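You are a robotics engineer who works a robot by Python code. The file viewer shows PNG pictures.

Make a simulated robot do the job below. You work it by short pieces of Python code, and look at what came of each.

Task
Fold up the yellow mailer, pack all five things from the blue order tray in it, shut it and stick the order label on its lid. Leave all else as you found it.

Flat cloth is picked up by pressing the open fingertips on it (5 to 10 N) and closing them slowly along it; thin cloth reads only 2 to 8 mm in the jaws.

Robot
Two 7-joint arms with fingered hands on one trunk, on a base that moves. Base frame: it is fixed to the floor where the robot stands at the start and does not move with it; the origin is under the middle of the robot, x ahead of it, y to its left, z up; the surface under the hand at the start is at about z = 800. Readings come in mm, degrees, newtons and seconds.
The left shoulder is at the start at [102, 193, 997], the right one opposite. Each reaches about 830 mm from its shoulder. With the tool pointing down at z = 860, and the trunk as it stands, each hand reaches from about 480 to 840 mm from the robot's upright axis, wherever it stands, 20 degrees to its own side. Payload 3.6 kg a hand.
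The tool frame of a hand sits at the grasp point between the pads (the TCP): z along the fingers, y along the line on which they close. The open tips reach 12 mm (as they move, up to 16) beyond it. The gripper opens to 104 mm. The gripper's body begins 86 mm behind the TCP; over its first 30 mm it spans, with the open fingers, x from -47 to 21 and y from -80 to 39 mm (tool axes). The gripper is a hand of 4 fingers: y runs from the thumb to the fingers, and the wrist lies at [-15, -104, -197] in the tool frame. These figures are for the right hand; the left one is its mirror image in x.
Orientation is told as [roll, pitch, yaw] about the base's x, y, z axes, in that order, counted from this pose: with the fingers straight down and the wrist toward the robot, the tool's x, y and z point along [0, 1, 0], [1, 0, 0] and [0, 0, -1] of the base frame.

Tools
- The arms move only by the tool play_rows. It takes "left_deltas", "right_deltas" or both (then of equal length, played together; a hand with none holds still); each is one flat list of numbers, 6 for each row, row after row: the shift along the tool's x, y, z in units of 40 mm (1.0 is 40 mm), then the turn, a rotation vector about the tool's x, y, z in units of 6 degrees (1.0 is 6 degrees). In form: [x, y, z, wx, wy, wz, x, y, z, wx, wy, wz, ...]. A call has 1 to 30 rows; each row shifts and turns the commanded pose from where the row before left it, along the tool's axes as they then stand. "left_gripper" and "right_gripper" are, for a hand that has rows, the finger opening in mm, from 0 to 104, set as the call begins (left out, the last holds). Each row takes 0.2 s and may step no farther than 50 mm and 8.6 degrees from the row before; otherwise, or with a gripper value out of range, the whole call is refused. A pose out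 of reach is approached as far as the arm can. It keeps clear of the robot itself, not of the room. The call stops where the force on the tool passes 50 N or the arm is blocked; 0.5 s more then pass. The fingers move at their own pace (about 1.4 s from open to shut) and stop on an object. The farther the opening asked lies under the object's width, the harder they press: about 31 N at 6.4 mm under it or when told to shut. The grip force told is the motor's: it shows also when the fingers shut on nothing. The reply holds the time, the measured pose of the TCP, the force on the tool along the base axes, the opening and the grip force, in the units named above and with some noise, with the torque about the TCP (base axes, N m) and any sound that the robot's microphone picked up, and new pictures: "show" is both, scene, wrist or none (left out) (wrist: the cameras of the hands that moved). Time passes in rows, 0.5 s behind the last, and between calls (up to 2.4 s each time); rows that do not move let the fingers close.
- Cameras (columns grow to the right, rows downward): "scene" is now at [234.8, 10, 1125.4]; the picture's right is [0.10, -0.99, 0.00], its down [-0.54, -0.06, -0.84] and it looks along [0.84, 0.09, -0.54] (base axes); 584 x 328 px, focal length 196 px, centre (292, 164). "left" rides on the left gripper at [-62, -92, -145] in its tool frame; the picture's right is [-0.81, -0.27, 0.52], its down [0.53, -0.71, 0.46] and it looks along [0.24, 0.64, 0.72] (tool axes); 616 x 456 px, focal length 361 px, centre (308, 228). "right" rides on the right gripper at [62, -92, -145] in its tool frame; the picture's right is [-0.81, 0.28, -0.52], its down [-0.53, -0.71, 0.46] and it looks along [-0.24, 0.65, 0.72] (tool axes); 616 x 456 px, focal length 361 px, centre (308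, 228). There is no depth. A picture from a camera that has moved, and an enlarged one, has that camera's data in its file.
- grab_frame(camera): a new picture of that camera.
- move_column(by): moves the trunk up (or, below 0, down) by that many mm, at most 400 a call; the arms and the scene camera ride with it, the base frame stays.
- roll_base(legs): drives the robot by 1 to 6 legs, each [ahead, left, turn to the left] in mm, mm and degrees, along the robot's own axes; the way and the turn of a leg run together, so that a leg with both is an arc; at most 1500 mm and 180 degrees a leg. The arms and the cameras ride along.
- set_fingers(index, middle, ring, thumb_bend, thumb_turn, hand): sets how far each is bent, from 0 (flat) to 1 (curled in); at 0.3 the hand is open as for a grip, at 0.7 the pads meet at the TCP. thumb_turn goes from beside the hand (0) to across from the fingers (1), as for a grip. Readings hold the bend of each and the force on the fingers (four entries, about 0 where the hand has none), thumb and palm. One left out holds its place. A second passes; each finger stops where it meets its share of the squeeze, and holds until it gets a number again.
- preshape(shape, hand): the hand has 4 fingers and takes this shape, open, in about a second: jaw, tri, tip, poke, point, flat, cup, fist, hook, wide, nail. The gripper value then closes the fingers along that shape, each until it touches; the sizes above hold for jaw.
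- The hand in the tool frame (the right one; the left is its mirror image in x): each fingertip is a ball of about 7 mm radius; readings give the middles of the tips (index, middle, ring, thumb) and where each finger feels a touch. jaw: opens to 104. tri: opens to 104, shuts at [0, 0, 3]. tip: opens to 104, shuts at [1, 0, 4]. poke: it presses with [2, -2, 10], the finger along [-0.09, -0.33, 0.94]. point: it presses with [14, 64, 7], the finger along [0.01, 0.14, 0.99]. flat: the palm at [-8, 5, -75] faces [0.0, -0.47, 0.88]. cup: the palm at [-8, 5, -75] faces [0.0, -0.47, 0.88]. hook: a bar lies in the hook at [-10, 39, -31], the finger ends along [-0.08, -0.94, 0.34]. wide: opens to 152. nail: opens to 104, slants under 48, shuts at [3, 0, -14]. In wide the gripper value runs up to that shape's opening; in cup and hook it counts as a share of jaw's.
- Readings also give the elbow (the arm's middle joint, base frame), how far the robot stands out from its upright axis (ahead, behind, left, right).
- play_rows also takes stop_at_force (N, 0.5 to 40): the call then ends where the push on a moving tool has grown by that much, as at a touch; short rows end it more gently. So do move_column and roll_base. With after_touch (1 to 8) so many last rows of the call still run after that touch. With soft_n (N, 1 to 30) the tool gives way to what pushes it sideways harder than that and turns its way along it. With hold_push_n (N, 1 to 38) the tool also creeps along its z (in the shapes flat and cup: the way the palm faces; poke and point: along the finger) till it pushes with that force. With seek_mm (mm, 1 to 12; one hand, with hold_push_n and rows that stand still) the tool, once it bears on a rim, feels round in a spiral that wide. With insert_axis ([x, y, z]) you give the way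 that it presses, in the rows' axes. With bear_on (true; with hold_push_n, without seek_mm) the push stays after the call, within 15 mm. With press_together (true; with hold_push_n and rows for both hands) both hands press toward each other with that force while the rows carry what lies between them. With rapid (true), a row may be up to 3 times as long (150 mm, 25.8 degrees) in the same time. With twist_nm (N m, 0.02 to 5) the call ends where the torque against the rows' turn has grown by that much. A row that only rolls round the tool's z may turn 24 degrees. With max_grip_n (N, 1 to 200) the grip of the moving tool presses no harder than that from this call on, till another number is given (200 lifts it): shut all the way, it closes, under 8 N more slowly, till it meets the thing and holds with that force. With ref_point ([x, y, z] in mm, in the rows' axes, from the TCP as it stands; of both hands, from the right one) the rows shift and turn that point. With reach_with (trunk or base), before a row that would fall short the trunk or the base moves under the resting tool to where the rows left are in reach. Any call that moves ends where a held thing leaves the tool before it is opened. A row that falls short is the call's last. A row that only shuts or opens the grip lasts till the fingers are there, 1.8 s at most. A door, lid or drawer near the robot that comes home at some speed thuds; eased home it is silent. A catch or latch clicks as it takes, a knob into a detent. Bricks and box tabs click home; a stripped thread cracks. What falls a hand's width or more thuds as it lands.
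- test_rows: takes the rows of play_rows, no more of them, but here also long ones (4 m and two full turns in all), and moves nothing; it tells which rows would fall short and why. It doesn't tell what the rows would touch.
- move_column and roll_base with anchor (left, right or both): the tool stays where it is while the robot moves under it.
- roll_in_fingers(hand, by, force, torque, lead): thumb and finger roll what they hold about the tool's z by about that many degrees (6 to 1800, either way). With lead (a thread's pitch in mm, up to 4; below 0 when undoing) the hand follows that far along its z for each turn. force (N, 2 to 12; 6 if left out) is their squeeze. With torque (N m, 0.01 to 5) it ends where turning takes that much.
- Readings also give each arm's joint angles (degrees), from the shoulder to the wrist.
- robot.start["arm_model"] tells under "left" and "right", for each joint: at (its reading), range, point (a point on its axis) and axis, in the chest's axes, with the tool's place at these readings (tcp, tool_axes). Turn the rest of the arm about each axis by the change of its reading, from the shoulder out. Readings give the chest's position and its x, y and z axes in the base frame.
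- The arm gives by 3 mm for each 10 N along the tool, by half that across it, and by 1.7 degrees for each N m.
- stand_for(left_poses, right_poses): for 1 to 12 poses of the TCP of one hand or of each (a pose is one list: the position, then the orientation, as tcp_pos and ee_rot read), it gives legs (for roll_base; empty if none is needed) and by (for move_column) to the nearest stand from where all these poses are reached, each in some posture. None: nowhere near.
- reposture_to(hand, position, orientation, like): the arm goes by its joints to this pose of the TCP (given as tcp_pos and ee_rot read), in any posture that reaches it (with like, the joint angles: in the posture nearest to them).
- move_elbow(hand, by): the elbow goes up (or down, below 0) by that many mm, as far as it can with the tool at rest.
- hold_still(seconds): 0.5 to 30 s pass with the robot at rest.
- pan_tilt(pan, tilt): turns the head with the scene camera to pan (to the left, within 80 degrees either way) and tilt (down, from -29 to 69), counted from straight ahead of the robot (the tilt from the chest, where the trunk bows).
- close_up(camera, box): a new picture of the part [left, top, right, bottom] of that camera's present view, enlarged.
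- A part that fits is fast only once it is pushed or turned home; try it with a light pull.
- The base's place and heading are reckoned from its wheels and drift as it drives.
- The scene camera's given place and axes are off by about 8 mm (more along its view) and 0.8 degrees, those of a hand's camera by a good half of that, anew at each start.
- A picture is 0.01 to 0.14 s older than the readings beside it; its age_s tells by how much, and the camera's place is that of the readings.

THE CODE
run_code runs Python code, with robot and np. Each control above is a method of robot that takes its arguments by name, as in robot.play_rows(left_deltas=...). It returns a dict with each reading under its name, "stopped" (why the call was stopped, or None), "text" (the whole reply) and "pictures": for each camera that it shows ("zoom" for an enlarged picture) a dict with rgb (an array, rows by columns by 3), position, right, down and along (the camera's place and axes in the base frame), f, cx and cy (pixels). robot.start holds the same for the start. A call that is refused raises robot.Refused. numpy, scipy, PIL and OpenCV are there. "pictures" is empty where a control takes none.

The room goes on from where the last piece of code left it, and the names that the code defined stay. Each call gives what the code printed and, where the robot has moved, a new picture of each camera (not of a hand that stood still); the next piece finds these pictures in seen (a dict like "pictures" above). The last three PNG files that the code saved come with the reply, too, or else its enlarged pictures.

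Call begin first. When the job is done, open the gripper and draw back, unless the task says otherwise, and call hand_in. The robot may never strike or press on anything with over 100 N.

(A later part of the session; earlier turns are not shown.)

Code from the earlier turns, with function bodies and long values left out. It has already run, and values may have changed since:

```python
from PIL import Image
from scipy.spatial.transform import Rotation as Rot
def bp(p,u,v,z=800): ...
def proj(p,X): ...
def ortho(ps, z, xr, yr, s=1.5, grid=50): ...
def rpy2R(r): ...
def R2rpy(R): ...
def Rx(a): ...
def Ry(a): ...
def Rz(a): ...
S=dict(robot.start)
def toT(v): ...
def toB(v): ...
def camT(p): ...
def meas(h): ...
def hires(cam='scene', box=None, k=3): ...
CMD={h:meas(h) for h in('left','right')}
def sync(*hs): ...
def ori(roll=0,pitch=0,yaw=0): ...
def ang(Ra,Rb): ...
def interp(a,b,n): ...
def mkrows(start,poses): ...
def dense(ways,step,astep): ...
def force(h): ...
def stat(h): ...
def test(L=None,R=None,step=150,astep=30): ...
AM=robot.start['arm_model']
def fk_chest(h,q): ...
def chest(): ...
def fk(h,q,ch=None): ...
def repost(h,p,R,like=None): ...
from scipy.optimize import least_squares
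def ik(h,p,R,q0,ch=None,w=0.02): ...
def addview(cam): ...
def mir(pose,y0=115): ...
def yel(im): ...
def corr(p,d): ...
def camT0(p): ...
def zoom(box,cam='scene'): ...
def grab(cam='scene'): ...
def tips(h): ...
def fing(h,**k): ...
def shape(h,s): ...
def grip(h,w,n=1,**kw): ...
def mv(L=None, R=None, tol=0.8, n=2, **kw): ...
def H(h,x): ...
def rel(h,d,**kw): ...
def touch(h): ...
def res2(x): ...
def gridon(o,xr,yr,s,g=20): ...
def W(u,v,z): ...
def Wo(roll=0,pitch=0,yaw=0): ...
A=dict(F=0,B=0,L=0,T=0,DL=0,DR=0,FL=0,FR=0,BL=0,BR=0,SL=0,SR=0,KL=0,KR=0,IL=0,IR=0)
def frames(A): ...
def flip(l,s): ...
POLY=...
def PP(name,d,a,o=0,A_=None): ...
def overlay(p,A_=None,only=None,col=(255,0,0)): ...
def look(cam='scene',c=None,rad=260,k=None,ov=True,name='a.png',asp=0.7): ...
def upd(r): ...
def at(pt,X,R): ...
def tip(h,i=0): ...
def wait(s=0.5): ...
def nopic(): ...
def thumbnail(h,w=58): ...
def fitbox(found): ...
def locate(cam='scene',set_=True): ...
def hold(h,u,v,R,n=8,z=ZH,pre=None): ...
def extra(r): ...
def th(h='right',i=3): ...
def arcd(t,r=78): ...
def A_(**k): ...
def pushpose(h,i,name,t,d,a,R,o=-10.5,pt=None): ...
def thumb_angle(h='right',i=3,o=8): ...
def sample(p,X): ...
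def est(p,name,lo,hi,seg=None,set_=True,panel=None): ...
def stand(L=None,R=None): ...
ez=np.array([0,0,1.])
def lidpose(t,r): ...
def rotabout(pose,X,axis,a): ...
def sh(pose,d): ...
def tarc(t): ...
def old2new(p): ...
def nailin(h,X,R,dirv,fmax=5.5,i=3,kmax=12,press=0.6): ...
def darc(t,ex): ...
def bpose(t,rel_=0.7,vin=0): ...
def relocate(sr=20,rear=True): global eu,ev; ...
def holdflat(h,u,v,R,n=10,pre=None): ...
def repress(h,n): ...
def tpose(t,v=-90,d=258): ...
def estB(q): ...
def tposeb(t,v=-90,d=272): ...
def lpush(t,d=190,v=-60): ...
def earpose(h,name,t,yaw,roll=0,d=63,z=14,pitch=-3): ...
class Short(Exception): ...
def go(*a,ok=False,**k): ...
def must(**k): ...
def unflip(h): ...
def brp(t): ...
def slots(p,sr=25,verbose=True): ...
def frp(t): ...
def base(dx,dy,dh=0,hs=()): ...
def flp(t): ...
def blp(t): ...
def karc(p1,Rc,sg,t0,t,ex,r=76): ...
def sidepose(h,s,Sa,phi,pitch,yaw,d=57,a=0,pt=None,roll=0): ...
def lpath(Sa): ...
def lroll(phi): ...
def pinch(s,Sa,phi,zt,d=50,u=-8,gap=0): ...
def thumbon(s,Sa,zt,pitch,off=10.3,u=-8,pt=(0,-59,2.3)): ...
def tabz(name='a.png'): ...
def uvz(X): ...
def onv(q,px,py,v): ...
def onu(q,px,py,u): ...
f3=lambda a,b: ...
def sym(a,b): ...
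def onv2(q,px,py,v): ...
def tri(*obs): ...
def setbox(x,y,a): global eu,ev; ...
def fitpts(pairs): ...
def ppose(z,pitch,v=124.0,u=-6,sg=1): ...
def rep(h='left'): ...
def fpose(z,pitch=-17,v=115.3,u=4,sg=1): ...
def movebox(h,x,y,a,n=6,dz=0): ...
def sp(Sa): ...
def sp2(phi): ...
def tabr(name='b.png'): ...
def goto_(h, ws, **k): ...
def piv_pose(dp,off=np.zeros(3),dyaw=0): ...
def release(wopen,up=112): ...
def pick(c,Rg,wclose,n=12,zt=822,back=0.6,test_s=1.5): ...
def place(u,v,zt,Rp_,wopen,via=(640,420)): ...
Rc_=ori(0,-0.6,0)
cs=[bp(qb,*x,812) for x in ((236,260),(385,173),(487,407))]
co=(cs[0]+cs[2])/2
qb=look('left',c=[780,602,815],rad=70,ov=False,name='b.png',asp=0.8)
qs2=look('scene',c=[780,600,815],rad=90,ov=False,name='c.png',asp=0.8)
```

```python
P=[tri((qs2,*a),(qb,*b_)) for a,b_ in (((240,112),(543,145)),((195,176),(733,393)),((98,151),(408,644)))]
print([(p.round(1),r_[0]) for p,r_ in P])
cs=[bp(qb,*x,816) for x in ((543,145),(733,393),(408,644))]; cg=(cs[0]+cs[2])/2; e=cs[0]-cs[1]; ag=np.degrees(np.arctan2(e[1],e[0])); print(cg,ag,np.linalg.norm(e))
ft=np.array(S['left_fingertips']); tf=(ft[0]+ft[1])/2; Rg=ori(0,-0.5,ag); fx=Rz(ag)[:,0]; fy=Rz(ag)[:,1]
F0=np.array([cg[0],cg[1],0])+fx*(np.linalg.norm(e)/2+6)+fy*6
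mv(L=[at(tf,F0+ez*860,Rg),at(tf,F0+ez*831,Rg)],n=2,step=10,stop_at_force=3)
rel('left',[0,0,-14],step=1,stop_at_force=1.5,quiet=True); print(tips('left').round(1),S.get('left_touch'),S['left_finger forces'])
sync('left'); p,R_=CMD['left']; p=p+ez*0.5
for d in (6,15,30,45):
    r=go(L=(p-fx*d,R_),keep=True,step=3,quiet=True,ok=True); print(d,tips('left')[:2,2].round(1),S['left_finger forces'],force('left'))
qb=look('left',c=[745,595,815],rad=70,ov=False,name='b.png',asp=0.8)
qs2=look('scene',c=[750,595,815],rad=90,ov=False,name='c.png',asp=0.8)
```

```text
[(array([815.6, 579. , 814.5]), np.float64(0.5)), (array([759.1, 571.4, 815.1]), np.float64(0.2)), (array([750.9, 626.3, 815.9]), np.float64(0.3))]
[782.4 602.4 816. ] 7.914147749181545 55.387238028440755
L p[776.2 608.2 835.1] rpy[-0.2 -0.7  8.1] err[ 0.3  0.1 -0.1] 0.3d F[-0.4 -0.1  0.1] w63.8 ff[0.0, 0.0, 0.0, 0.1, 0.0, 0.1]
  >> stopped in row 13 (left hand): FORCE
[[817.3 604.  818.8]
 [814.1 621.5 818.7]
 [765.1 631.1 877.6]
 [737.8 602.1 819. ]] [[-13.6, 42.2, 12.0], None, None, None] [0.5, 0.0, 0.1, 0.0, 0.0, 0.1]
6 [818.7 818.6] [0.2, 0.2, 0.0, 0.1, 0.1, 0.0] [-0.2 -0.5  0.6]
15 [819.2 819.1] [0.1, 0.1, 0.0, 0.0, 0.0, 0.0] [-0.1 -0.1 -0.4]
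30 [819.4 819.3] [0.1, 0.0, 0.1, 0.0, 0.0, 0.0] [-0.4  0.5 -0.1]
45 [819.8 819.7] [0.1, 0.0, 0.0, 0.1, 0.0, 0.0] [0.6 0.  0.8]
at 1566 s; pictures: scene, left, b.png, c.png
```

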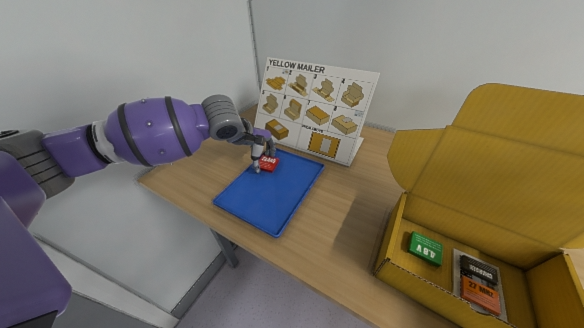

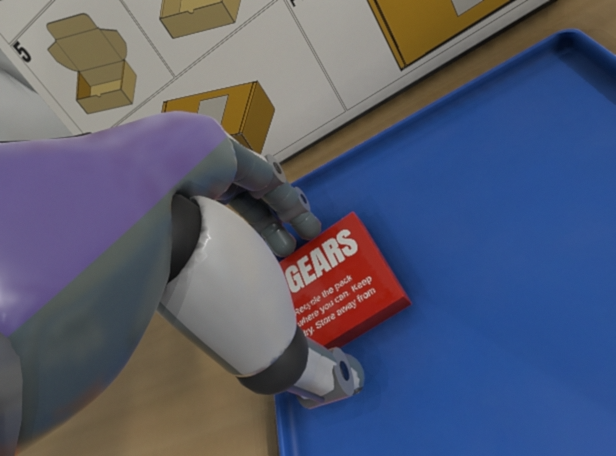

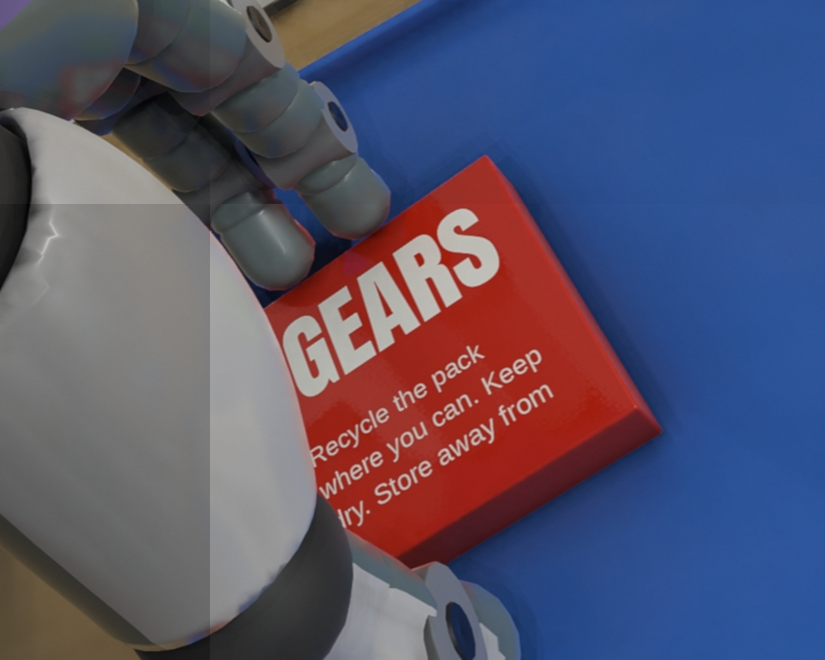

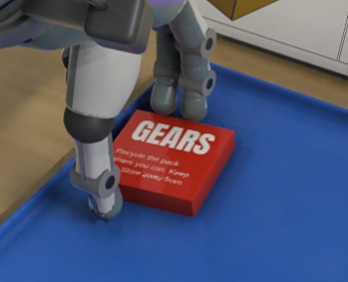

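```python
cs=[bp(qb,*x,815.5) for x in ((486,155),(631,410))]; e=cs[0]-cs[1]; ag=np.degrees(np.arctan2(e[1],e[0])); cg=(cs[0]+cs[1])/2+Rz(ag)[:,1]*28.3; print(cg,ag,np.linalg.norm(e))
Rg=ori(0,-0.6,ag)
rel('left',[2,0,5],quiet=True); r=grip('left',70,2)
ok=pick(cg,Rg,38,n=10,zt=826)
if ok:
    place(-32,46,816,Wo(0,-0.6,-90),64)
q=look('scene',c=W(0,0,850),rad=220,ov=False,name='a.png')
qb=look('left',c=W(0,10,808),rad=140,ov=False,name='c.png',asp=0.8)
```

```text
[740.1 597.3 815.5] 9.392741564718186 55.56846103179732
L p[739.8 597.6 827.1] rpy[ 0.1 -0.6  9.4] err[-0.2  0.4  1.1] 0.1d F[-0.3 -0.3 -0.1] w70.8 ff[0.0, 0.0, 0.1, 0.0, 0.1, 0.0]
  >> stopped in row 14 (left hand): FORCE
down [811.8 811.9 870.5 812. ] [0.0, 0.0, 0.0, 0.0, 0.4, 0.1] [None, None, None, [-3.8, -47.7, 10.8]]
L p[739.2 596.3 815.8] rpy[ 0.1 -0.5  9.4] err[-0.1 -0.  -0.3] 0.0d F[-0.7 -0.2  0.2] w49.1 ff[5.2, 5.2, 0.1, 0.0, 10.7, 0.0] [[-9.3, 25.5, 3.1], [8.0, 25.2, 4.3], None, [0.3, -31.0, 3.6]]
L p[740.5 598.1 829.3] rpy[ 0.1 -0.5  9.4] err[1.2 1.8 1.2] 0.0d F[-0.5  0.1  0.2] w49.1 ff[5.1, 5.1, 0.1, 0.1, 10.2, 0.0]
[[-9.2, 24.8, 4.4], [8.2, 25.3, 3.4], None, [0.9, -30.5, 3.2]]
49.7 [5.1, 4.6, 0.0, 0.0, 9.8, 0.1] [[-8.9, 24.9, 4.3], [8.0, 24.8, 3.6], None, [0.9, -31.3, 3.4]] [ 0.5 -0.7 -0.7]
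L p[622.3 158.  931.5] rpy[ -0.1  -0.5 -92.6] err[-1.1 -1.9  3.5] 0.2d F[-0.3  1.  -0.4] w49.7 ff[4.8, 5.1, 0.0, 0.1, 9.8, 0.1]
[4.8, 5.1, 0.0, 0.1, 9.8, 0.1]
L p[624.7 162.2 826.8] rpy[ -0.1  -0.7 -92.1] err[1.4 2.3 0.8] 0.4d F[-0.6  0.2  0.1] w49.0 ff[5.4, 4.5, 0.0, 0.1, 10.0, 0.0]
  >> stopped in row 12 (left hand): FORCE
L p[624.3 160.  814.8] rpy[ -0.1  -0.7 -92.1] err[-0.5 -2.1  4. ] 0.0d F[-0.4 -0.3  0.2] w49.0 ff[5.1, 4.6, 0.0, 0.0, 9.7, 0.1]
[array([-39.9,  16.4, 811.1]), array([-21.9,  15.9, 811.5]), array([ -6.5,  51.4, 879.7]), array([-31.4,  82.8, 810.9])]
released [0.1, 0.0, 0.1, 0.0, 0.1, 0.1]
at 1601 s; pictures: scene, left, a.png, c.png
```

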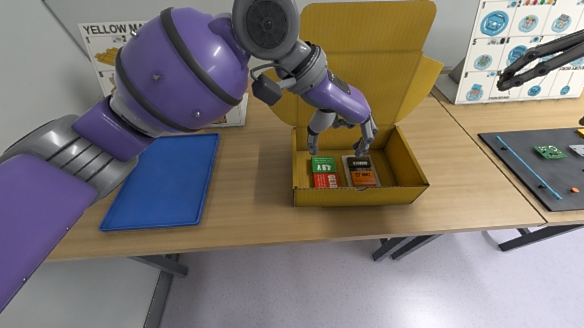

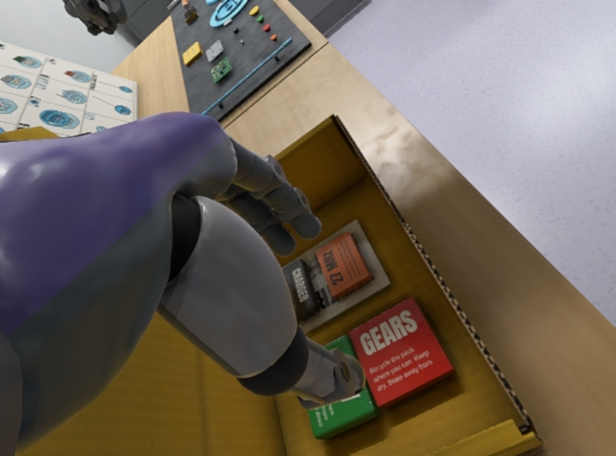

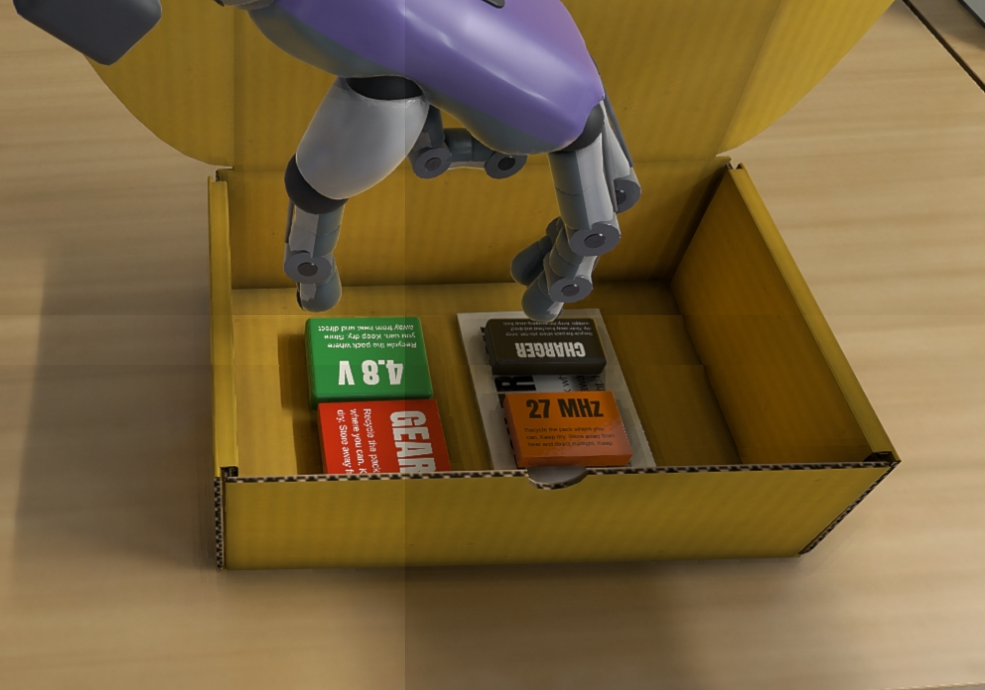

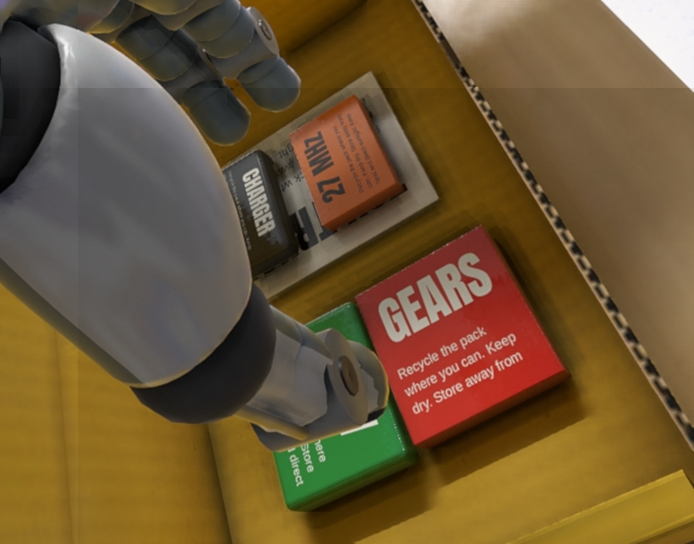

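```python
mv(L=[(np.array([610,260,960.]),ori(0,0,-80)),(np.array([620,400,980.]),ori(0,0,-70))],n=0)
r=upd(robot.roll_base(legs=[[0,-140,0]],anchor='both')); print(extra(r),chest()[0],S['robot x, y, heading']); sync()
r=upd(robot.pan_tilt(pan=0,tilt=38))
q=look('scene',c=W(40,0,950),rad=300,ov=True,name='a.png',asp=0.9)
print(stat('left'),stat('right'),S['trunk travel left (down, up)'])
```

```text
L p[617.7 399.3 979.3] rpy[  0.3  -0.4 -70.3] err[-2.3 -0.7 -0.7] 0.6d F[ 0.4 -0.3 -0.6] w64.7 ff[0.0, 0.0, 0.1, 0.0, 0.0, 0.0]
 [ 251.6  115.8 1117.6] [209.1, 72.2, -12.3]
L p[617.5 398.3 978.7] rpy[  0.2  -0.2 -70.2] err[-0.1 -0.1  0. ] 0.0d F[-0.5 -0.1  0.5] w64.7 ff[0.1, 0.0, 0.0, 0.0, 0.1, 0.0] R p[ 627.5 -153.4 1008.1] rpy[ -0.2 -10.   49.4] err[-1.2 -0.2 -1.3] 0.2d F[ 0.3 -0.3  0.8] w97.4 ff[0.1, 0.1, 0.0, 0.0, 0.0, 0.0] [-338.0, 198.0]
at 1610 s; pictures: scene, left, a.png
```

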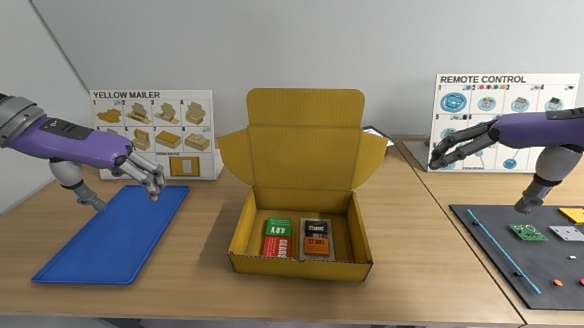

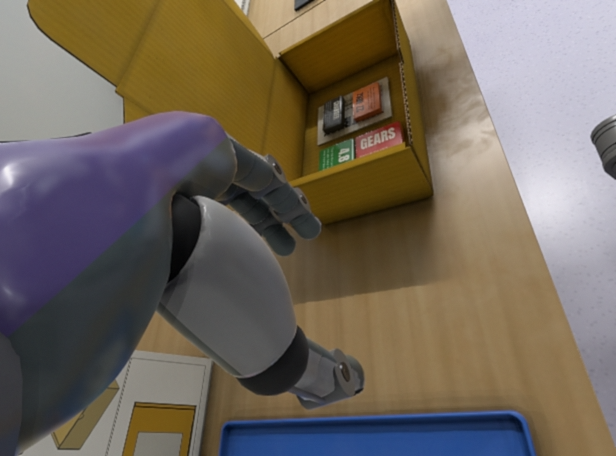

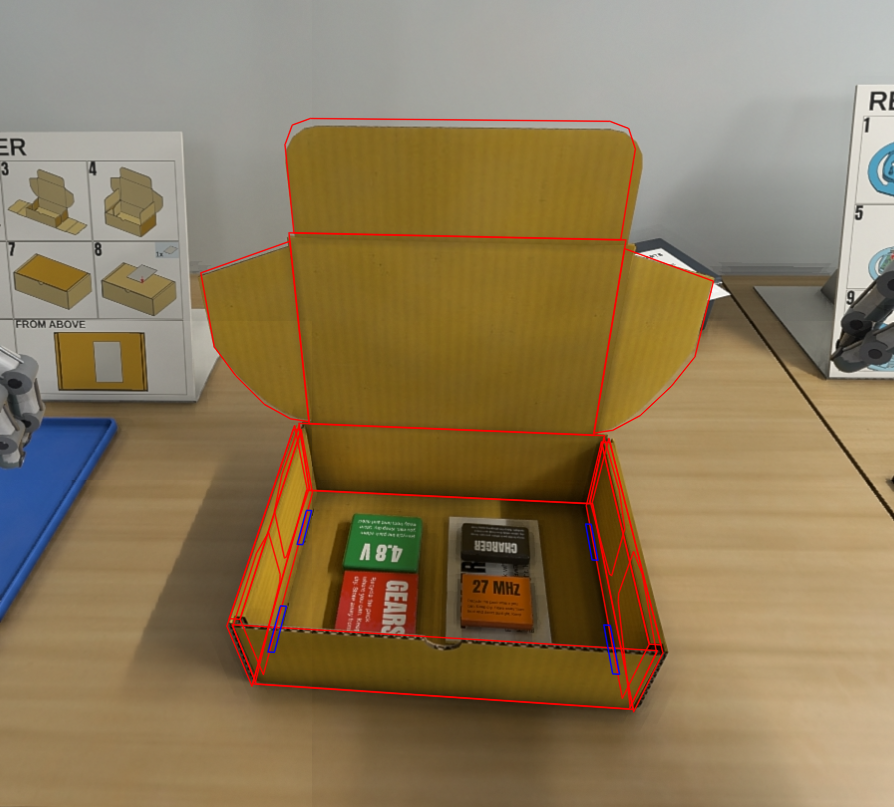

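```python
print({k:POLY[k] for k in ('L','T','DL')})
qr=look('right',c=W(100,-60,1000),rad=170,ov=True,name='b.png',asp=1.0)
ql=look('left',c=W(100,60,1000),rad=170,ov=True,name='c.png',asp=1.0)
def tpose(tau,lam=None,d=54,v=-40,pitch=None):
    A2=A_(T=tau) if lam is None else A_(T=tau,L=lam-A['B'])
    ab=A2['B']+A2['L']+tau
    pitch=np.interp(ab,[80,110,150,190],[-8,-32,-60,-80]) if pitch is None else pitch
    return at([0,0,3.5],PP('T',d,v,-1.5,A2),Wo(0,pitch,0))
print(uvz(PP('T',54,-40,-1.5)),uvz(PP('T',74,0,0)))
ws=[sh(tpose(0),ez*50)]+[tpose(t) for t in (0,10,20,35,50,65,80,95,110)]
q0=S['right_joint angles']
for w in ws:
    q0,e=ik('right',*w,q0); print(np.round(q0),round(e,1))
print(AM['right']['range'])
print(test(R=[(np.array([680,-60,1120.]),ori(0,-10,20))]+ws))
```

```text
{'L': [(0, -114.5), (159, -114.5), (159, 114.5), (0, 114.5)], 'T': [(0, -111), (58, -111), (70, -105), (74, -93), (74, 93), (70, 105), (58, 111), (0, 111)], 'DL': [(0, -2), (15, -4), (35, -17), (55, -43), (68, -68), (68, -128), (0, -153)]}
[ 125.9  -40.  1089.8] [ 127.9    0.  1109.8]
[141.  25. -75.  93.  66. -95.  65.] 0.0
[137.  28. -78.  99.  63. -93.  69.] 0.0
[136.  30. -79. 108.  55. -93.  76.] 0.0
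[136.  32. -81. 117.  46. -94.  81.] 0.0
[134.  33. -85. 127.  32. -97.  89.] 0.0
[ 132.   33.  -91.  134.   16. -102.   94.] 0.0
[ 130.   31. -100.  138.   -1. -108.   98.] 0.0
[ 127.   29. -109.  138.  -17. -113.  101.] 0.0
[ 118.   30. -110.  135.  -35. -113.   96.] 0.0
[ 113.   29. -114.  130.  -48. -113.   96.] 0.0
[[-66.0, 170.0], [-23.0, 147.0], [-147.0, 147.0], [2.0, 144.0], [-164.0, 164.0], [-115.0, 115.0], [-172.0, 172.0]]
every row is in reach
right fingertips at the last pose, as now bent (base frame): [[721.0, -78.0, 1086.0], [718.0, -95.0, 1087.0], [710.0, -110.0, 1089.0], [699.0, -78.0, 971.0]]
at 1614 s; pictures: scene, b.png, c.png
```

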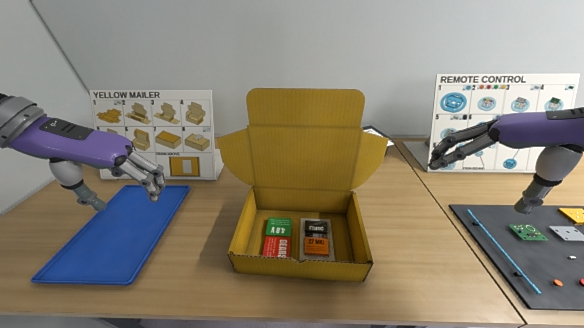

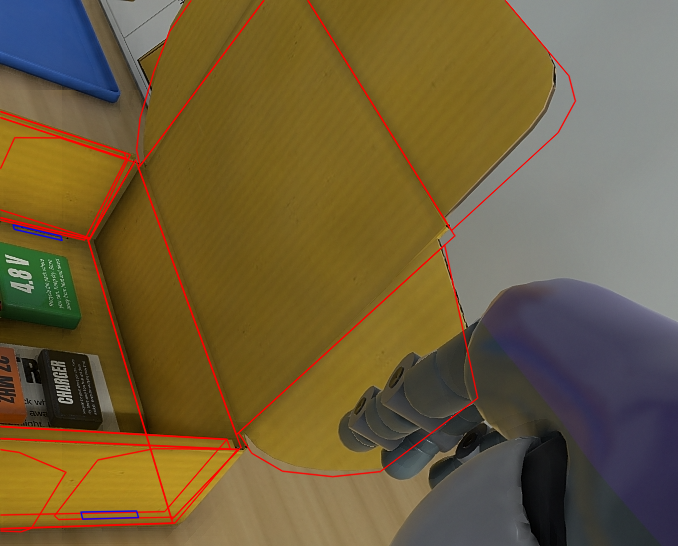

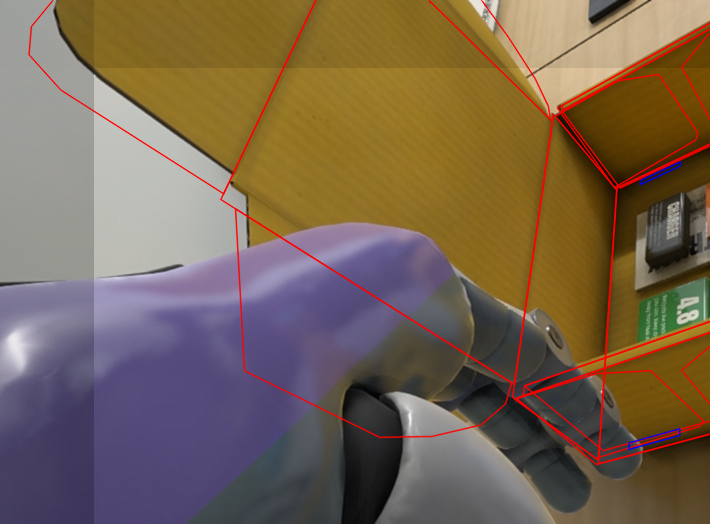

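```python
def dline(q,P0,P1,x):
    a,b_=proj(q,P0),proj(q,P1); t=(b_-a)/np.linalg.norm(b_-a); return np.cross(t,np.array(x)-a)
def f(x):
    A2=A_(L=x[0],T=x[1])
    return np.r_[proj(qr,PP('T',0,-111,0,A2))-[446,226],proj(ql,PP('T',0,111,0,A2))-[235,174],
        dline(qr,PP('T',0,-111,0,A2),PP('T',58,-111,0,A2),(530,122)),dline(ql,PP('T',0,111,0,A2),PP('T',58,111,0,A2),(100,72))]
s=least_squares(f,[-4,2]); print(s.x,s.fun.round(1)); A.update(L=float(s.x[0]),T=float(s.x[1]))
def tpose(tau,lam=None,d=53,v=-40,pitch=None,phi=25):
    A2=A_(T=tau) if lam is None else A_(T=tau,L=lam-A['B'])
    ab=A2['B']+A2['L']+tau
    pitch=np.interp(ab,[85,110,150,190],[-10,-33,-60,-82]) if pitch is None else pitch
    return at([0,0,3.5],PP('T',d,v,-1.5,A2),Wo(0,pitch,0)@Rot.from_euler('y',phi,degrees=True).as_matrix())
for phi in (25,40):
  for back in (0,70):
    ch=chest(); ch2=(ch[0]-np.array([back,0,0]),)+tuple(ch[1:])
    q0=S['right_joint angles']; print(phi,back)
    for t in (3,35,65,95,110):
        q0,e=ik('right',*tpose(t,phi=phi),q0,ch2); print('  ',np.round(q0),round(e,1))
nopic()
```

```text
[-2.5  6. ] [-6.1 -2.9 -0.3  7.8  1.6  1.3]
25 0
   [120.  40. -61. 112.  60. -79.  76.] 0.0
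   [108.  47. -62. 136.  23. -74.  86.] 0.0
   [ 94.  50. -70. 142. -17. -68.  93.] 3.7
   [ 84.  51. -78. 137. -54. -64. 104.] 0.0
   [ 81.  50. -81. 132. -68. -63. 110.] 0.0
25 70
   [122.  35. -64.  95.  61. -71.  67.] 0.0
   [108.  43. -62. 120.  23. -64.  80.] 0.0
   [ 92.  45. -63. 128. -14. -57.  89.] 0.0
   [ 80.  45. -66. 123. -52. -51. 105.] 0.0
   [ 77.  44. -68. 118. -68. -50. 115.] 0.0
40 0
   [110.  46. -54. 115.  62. -65.  78.] 0.0
   [ 92.  52. -49. 134.  25. -54.  84.] 0.0
   [ 69.  50. -42. 138. -10. -40.  86.] 0.0
   [ 44.  35. -26. 132. -36. -14.  81.] 0.0
   [ 37.  24. -19. 127. -41.   1.  75.] 0.0
40 70
   [114.  40. -59.  97.  65. -59.  68.] 0.0
   [ 95.  45. -50. 118.  29. -46.  76.] 0.0
   [ 72.  41. -39. 123.  -1. -31.  75.] 0.0
   [ 53.  28. -25. 118. -19.  -7.  65.] 0.0
   [ 48.  22. -21. 113. -22.   5.  59.] 0.0
at 1614 s; pictures: a.png
```

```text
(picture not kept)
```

```python
r=upd(robot.roll_base(legs=[[-60,0,0]],anchor='both')); print(extra(r),chest()[0],S['robot x, y, heading']); sync()
q=look('scene',c=W(40,0,950),rad=300,ov=True,name='a.png',asp=0.9)
def wallhold(h,u=-10,n=8,z=850):
    sg=1 if h=='left' else -1
    shape(h,'jaw'); grip(h,50,4,max_grip_n=18)
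    mv(**H(h,[ppose(935,0,123.5,u,sg),ppose(z+2,0,123.5,u,sg)]),n=1,step=25)
    grip(h,0,6,max_grip_n=18)
    sync(h); p,R_=CMD[h]
    for k in range(5):
        f=force(h)[2]
        if f>n-1: break
        p=p-ez*min(2.5,(n-f)*0.45); go(**H(h,(p,R_)),keep=True,quiet=True,ok=True)
    rep(h)
wallhold('left')
shape('right','tri'); r=grip('right',46,4,max_grip_n=28)
q=look('scene',c=W(40,0,950),rad=300,ov=True,name='a.png',asp=0.9)
```

```text
[ 190.9  116.3 1116.5] [150.0, 89.0, -12.9]
L p[649.8 235.9 855.3] rpy[ -0.2  -0.1 -92.2] err[ 1.2 -0.5  0.3] 0.3d F[-0.2  0.3  0.7] w48.9 ff[0.0, 0.0, 0.0, 0.0, 0.1, 0.0]
[0.7, 0.69, 0.69, 0.67, 1.0] [0.4, -11.3, 3.1] [[-14.7, 114.9, 851.7], [2.2, 113.6, 851.8], [19.5, 113.8, 855.4], [-8.2, 133.8, 851.8]] [9.5, 5.2, 2.4, 0.0, 18.5, 0.0] [-1.2  1.   7.6]
at 1632 s; pictures: scene, right, left, a.png
```

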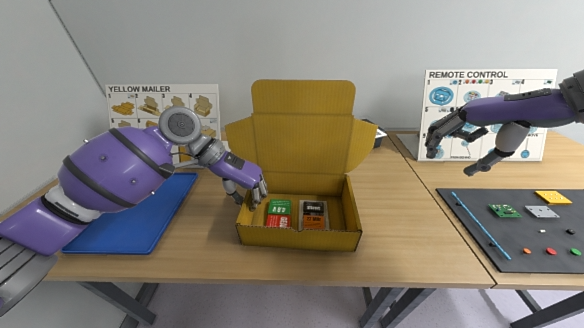

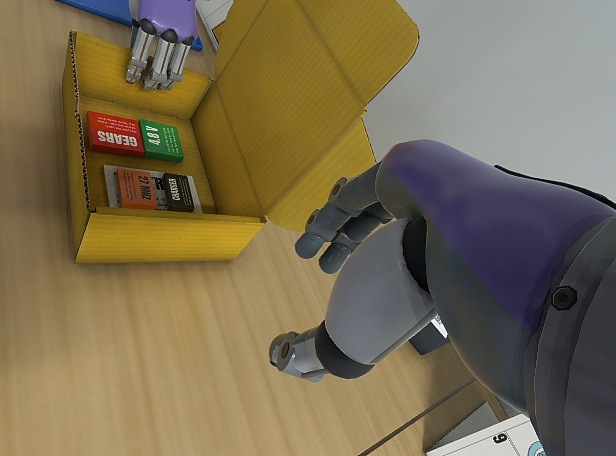

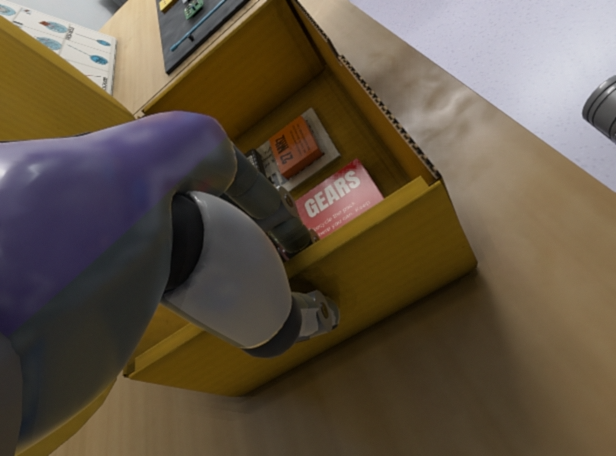

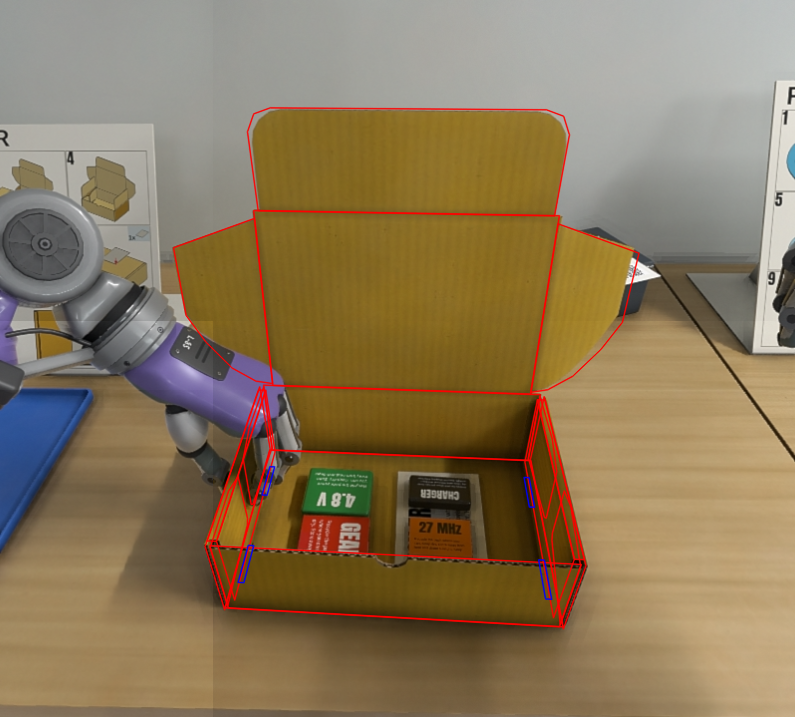

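```python
q=look('scene',c=W(20,0,930),rad=330,name='a.png',asp=0.8)
p=grab('scene'); Image.fromarray(p['rgb']).resize((1168,656),Image.LANCZOS).save('b.png')
print(stat('left')); print(stat('right')); print(chest()[0], S['right_joint angles'], S['left_joint angles'])
```

```text
L p[650.2 235.1 854.9] rpy[  0.2  -0.1 -92.1] err[ 0.6 -0.7  4.1] 0.4d F[-0.3  1.   7.2] w5.1 ff[10.7, 5.1, 2.2, 0.0, 19.1, 0.1]
R p[ 627.1 -153.  1009.4] rpy[ -0.1 -10.   49.2] err[-0.4  0.   0.1] 0.0d F[0.8 0.9 0.3] w44.7 ff[0.1, 0.0, 0.1, 0.1, 0.0, 0.0]
[ 191.6  116.4 1117.6] [107.2, 77.6, -58.0, 108.4, 108.2, -62.9, -21.1] [87.8, 40.0, -47.7, 90.8, 93.0, -84.0, -51.7]
at 1632 s; pictures: a.png, b.png
```

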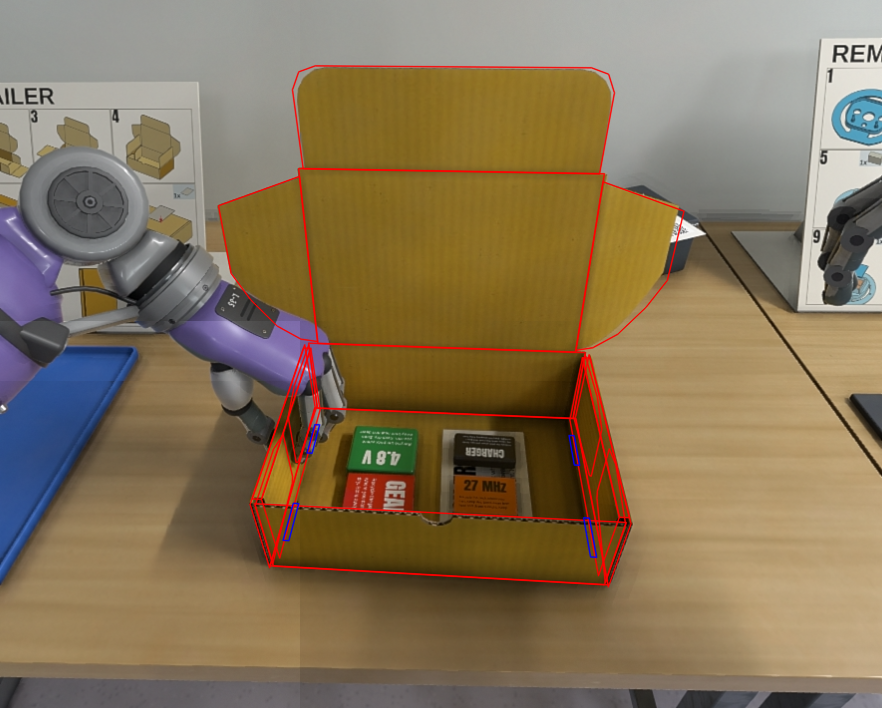

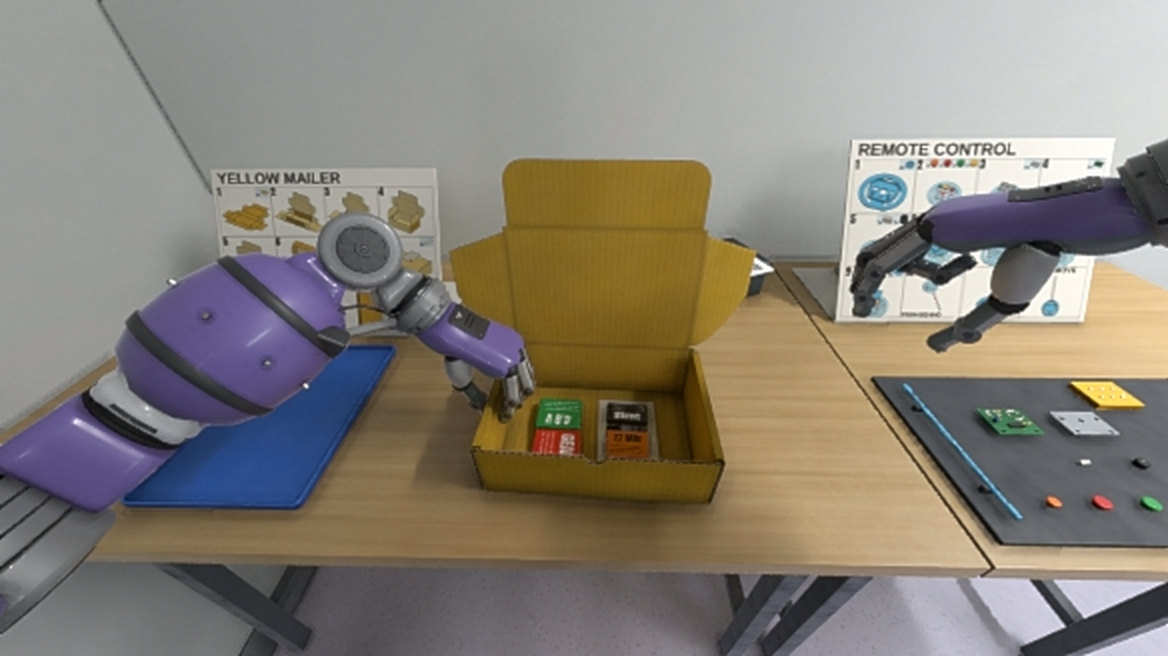

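```python
sync('right')
p0,R0_=tpose(6,phi=35)
pre=(p0-R0_[:,2]*0+ez*50,R0_)
way=[(np.array([680,-60,1120.]),ori(0,-10,20)),pre,(p0,R0_)]
arc=[tpose(t,lam=l,phi=35) for t,l in [(20,83),(40,81),(60,77),(80,72),(100,68)]]
for w in way+arc: print(np.round(w[0]),np.round(R2rpy(w[1])))
print(test(R=way+arc))
```

```text
[ 680.  -60. 1120.] [  0. -10.  20.]
[ 758.   66. 1144.] [ 35. -14.  -2.]
[ 758.   66. 1094.] [ 35. -14.  -2.]
[ 747.   67. 1093.] [ 35. -27.  -2.]
[ 736.   67. 1086.] [ 35. -40.  -2.]
[ 735.   67. 1074.] [ 35. -51.  -2.]
[ 739.   67. 1059.] [ 35. -61.  -2.]
[ 744.   67. 1041.] [ 35. -70.  -2.]
every row is in reach
right fingertips at the last pose, as now bent (base frame): [[751.0, -85.0, 1070.0], [757.0, -102.0, 1067.0], [697.0, -135.0, 1045.0], [733.0, -89.0, 1011.0]]
at 1632 s; pictures: scene
```

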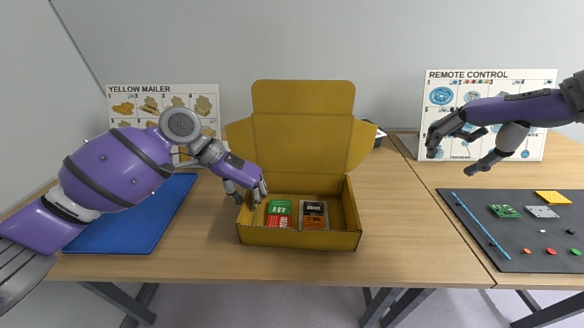

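```python
pre=(p0+ez*52,R0_)
mv(R=[(np.array([680,-70,1150.]),ori(10,-10,20)),pre],n=1)
print(np.round(tips('right')))
print([np.round(tip('right',i)) for i in range(4)])
q=look('right',c=PP('T',60,-30),rad=130,name='a.png')
q2=look('scene',c=PP('T',60,-30),rad=200,name='b.png')
```

```text
R p[ 758.1   64.7 1145.5] rpy[ 35.  -14.3  -2.7] err[-0.3 -1.3 -0.5] 0.3d F[-0.2  0.4 -0.7] w44.7 ff[0.1, 0.0, 0.0, 0.0, 0.0, 0.1]
[[ 787.   73. 1155.]
 [ 788.   59. 1145.]
 [ 742.   14. 1173.]
 [ 729.   68. 1135.]]
[array([ 9., 30.,  4.]), array([-8., 29.,  4.]), array([-25.,  -6., -54.]), array([ -0., -31.,   4.])]
at 1635 s; pictures: scene, right, a.png, b.png
```

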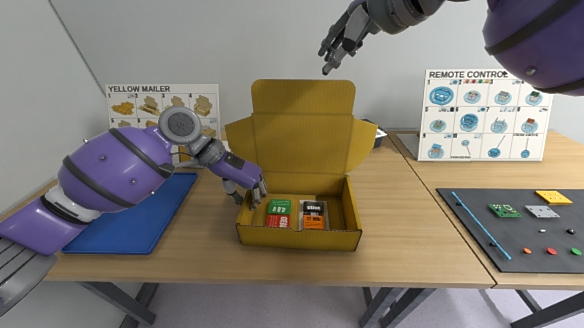

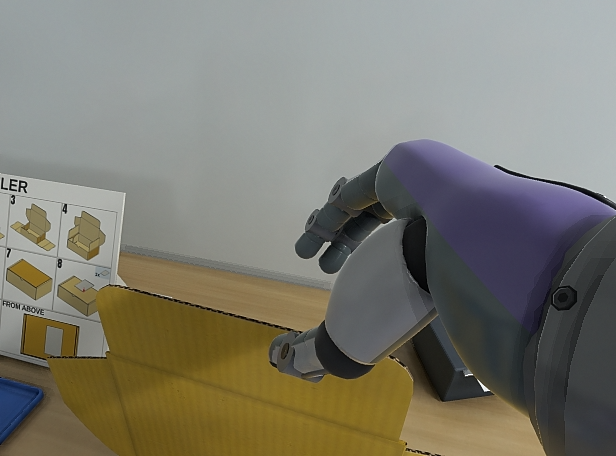

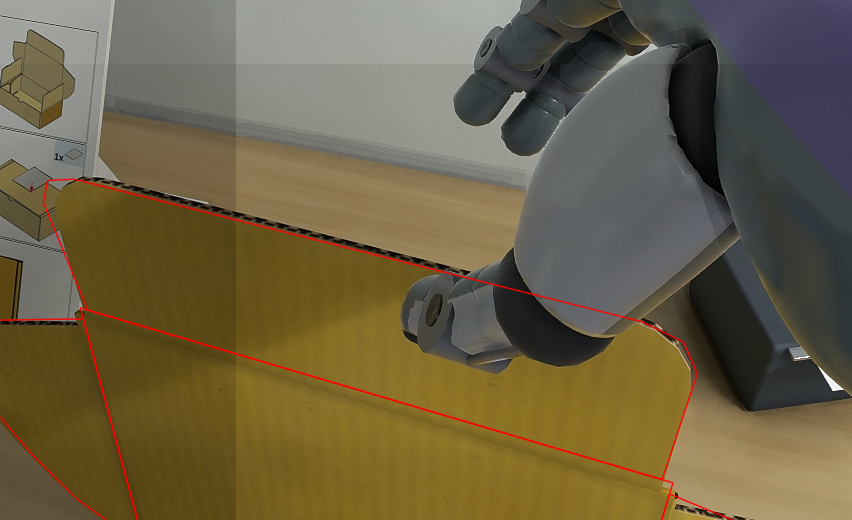

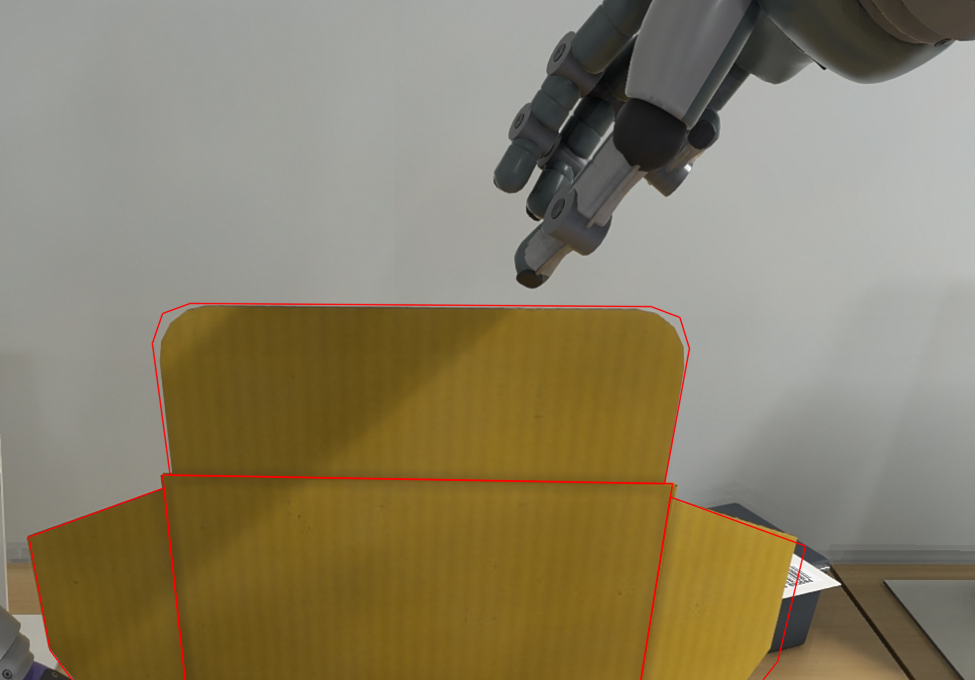

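```python
mv(R=[(p0,R0_)],n=1,step=20)
grip('right',0,5,max_grip_n=28); rep('right')
print([np.round(uvz(x)) for x in tips('right')])
for t,l in [(20,83),(38,81)]:
    r=go(R=tpose(t,lam=l,phi=35),keep=True,ok=True,step=10,astep=5)
    print(t,l,r['stopped']); 
A['T']=38; A['L']=81-A['B']
q2=look('scene',c=PP('L',120,0),rad=260,name='b.png'); q=look('right',c=PP('T',30,-30),rad=150,name='a.png')
```

```text
R p[ 756.4   63.5 1098.9] rpy[ 34.3 -14.5  -1.8] err[-2.  -2.5  4.9] 0.9d F[ 0.9  0.8 20.1] w45.1 ff[0.0, 0.1, 20.2, 0.0, 0.0, 0.0]
[0.7, 0.71, 1.0, 0.71, 1.0] [1.6, -6.9, 2.7] [[110.6, -32.0, 1101.9], [111.1, -49.1, 1089.9], [93.7, -100.9, 1133.1], [98.8, -40.8, 1093.2]] [15.5, 11.4, 11.1, 0.0, 30.6, 0.1] [ 0.2 -1.9 16.5]
[array([ 111.,  -32., 1102.]), array([ 111.,  -49., 1090.]), array([  94., -101., 1133.]), array([  99.,  -41., 1093.])]
R p[ 744.6   63.4 1093.8] rpy[ 34.4 -26.2  -2.2] err[-1.9 -3.1  1.1] 0.6d F[-0.7 -3.4 13.7] w0.3 ff[17.2, 11.4, 10.7, 0.0, 31.9, 0.1]
20 83 None
R p[ 736.5   65.  1087.1] rpy[ 34.7 -39.   -1.8] err[-1.1 -1.9  0.4] 0.5d F[-1.3 -1.2 10.8] w0.3 ff[12.8, 15.4, 5.8, 0.0, 26.3, 0.0]
38 81 None
at 1641 s; pictures: scene, right, b.png, a.png
```

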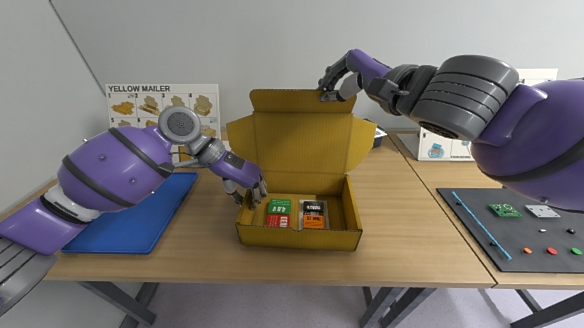

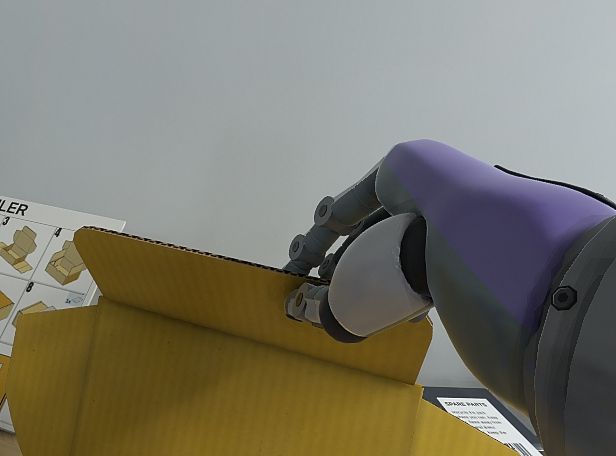

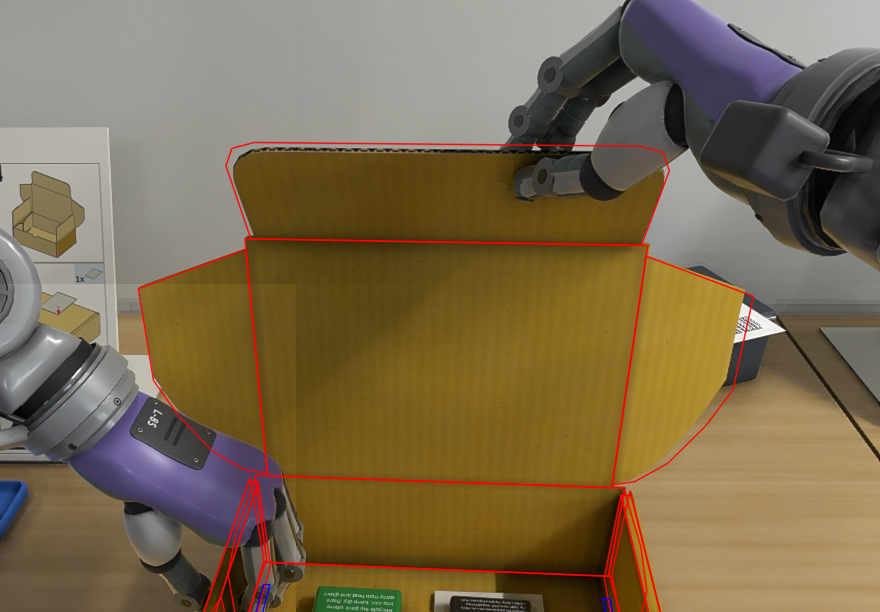

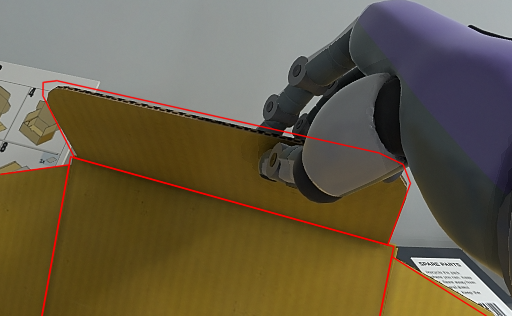

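```python
for t,l in [(58,77),(78,72),(98,68)]:
    r=go(R=tpose(t,lam=l,phi=35),keep=True,ok=True,step=10,astep=5)
    print(t,l,r['stopped']); 
A['T']=98; A['L']=68-A['B']
print(stat('left'))
q2=look('scene',c=PP('L',100,0),rad=280,name='b.png'); q=look('right',c=PP('T',10,-10),rad=200,name='a.png')
```

```text
R p[ 733.    65.1 1076.8] rpy[ 34.8 -49.6  -2. ] err[-3.1 -1.9  1.2] 0.4d F[-0.5 -1.2  8.2] w0.7 ff[10.4, 17.9, 4.0, 0.0, 24.5, 0.0]
58 77 None
R p[ 736.8   64.8 1059.1] rpy[ 34.8 -59.9  -2.2] err[-3.7 -2.  -1.7] 0.2d F[-0.3 -1.1  7.5] w0.8 ff[10.1, 19.4, 1.8, 0.1, 24.2, 0.0]
78 72 None
R p[ 742.4   65.8 1040.3] rpy[ 34.3 -68.7  -1.8] err[-2.4 -0.8 -2.7] 0.3d F[-1.2 -1.5  6.8] w1.2 ff[10.3, 21.1, 0.0, 0.0, 24.8, 0.0]
98 68 None
L p[649.1 234.4 855.3] rpy[  0.2  -0.2 -92.2] err[-0.5 -1.4  4.5] 0.4d F[-1.2  2.1  6.8] w4.5 ff[10.9, 4.7, 1.2, 0.0, 18.0, 0.1]
at 1644 s; pictures: scene, right, b.png, a.png
```

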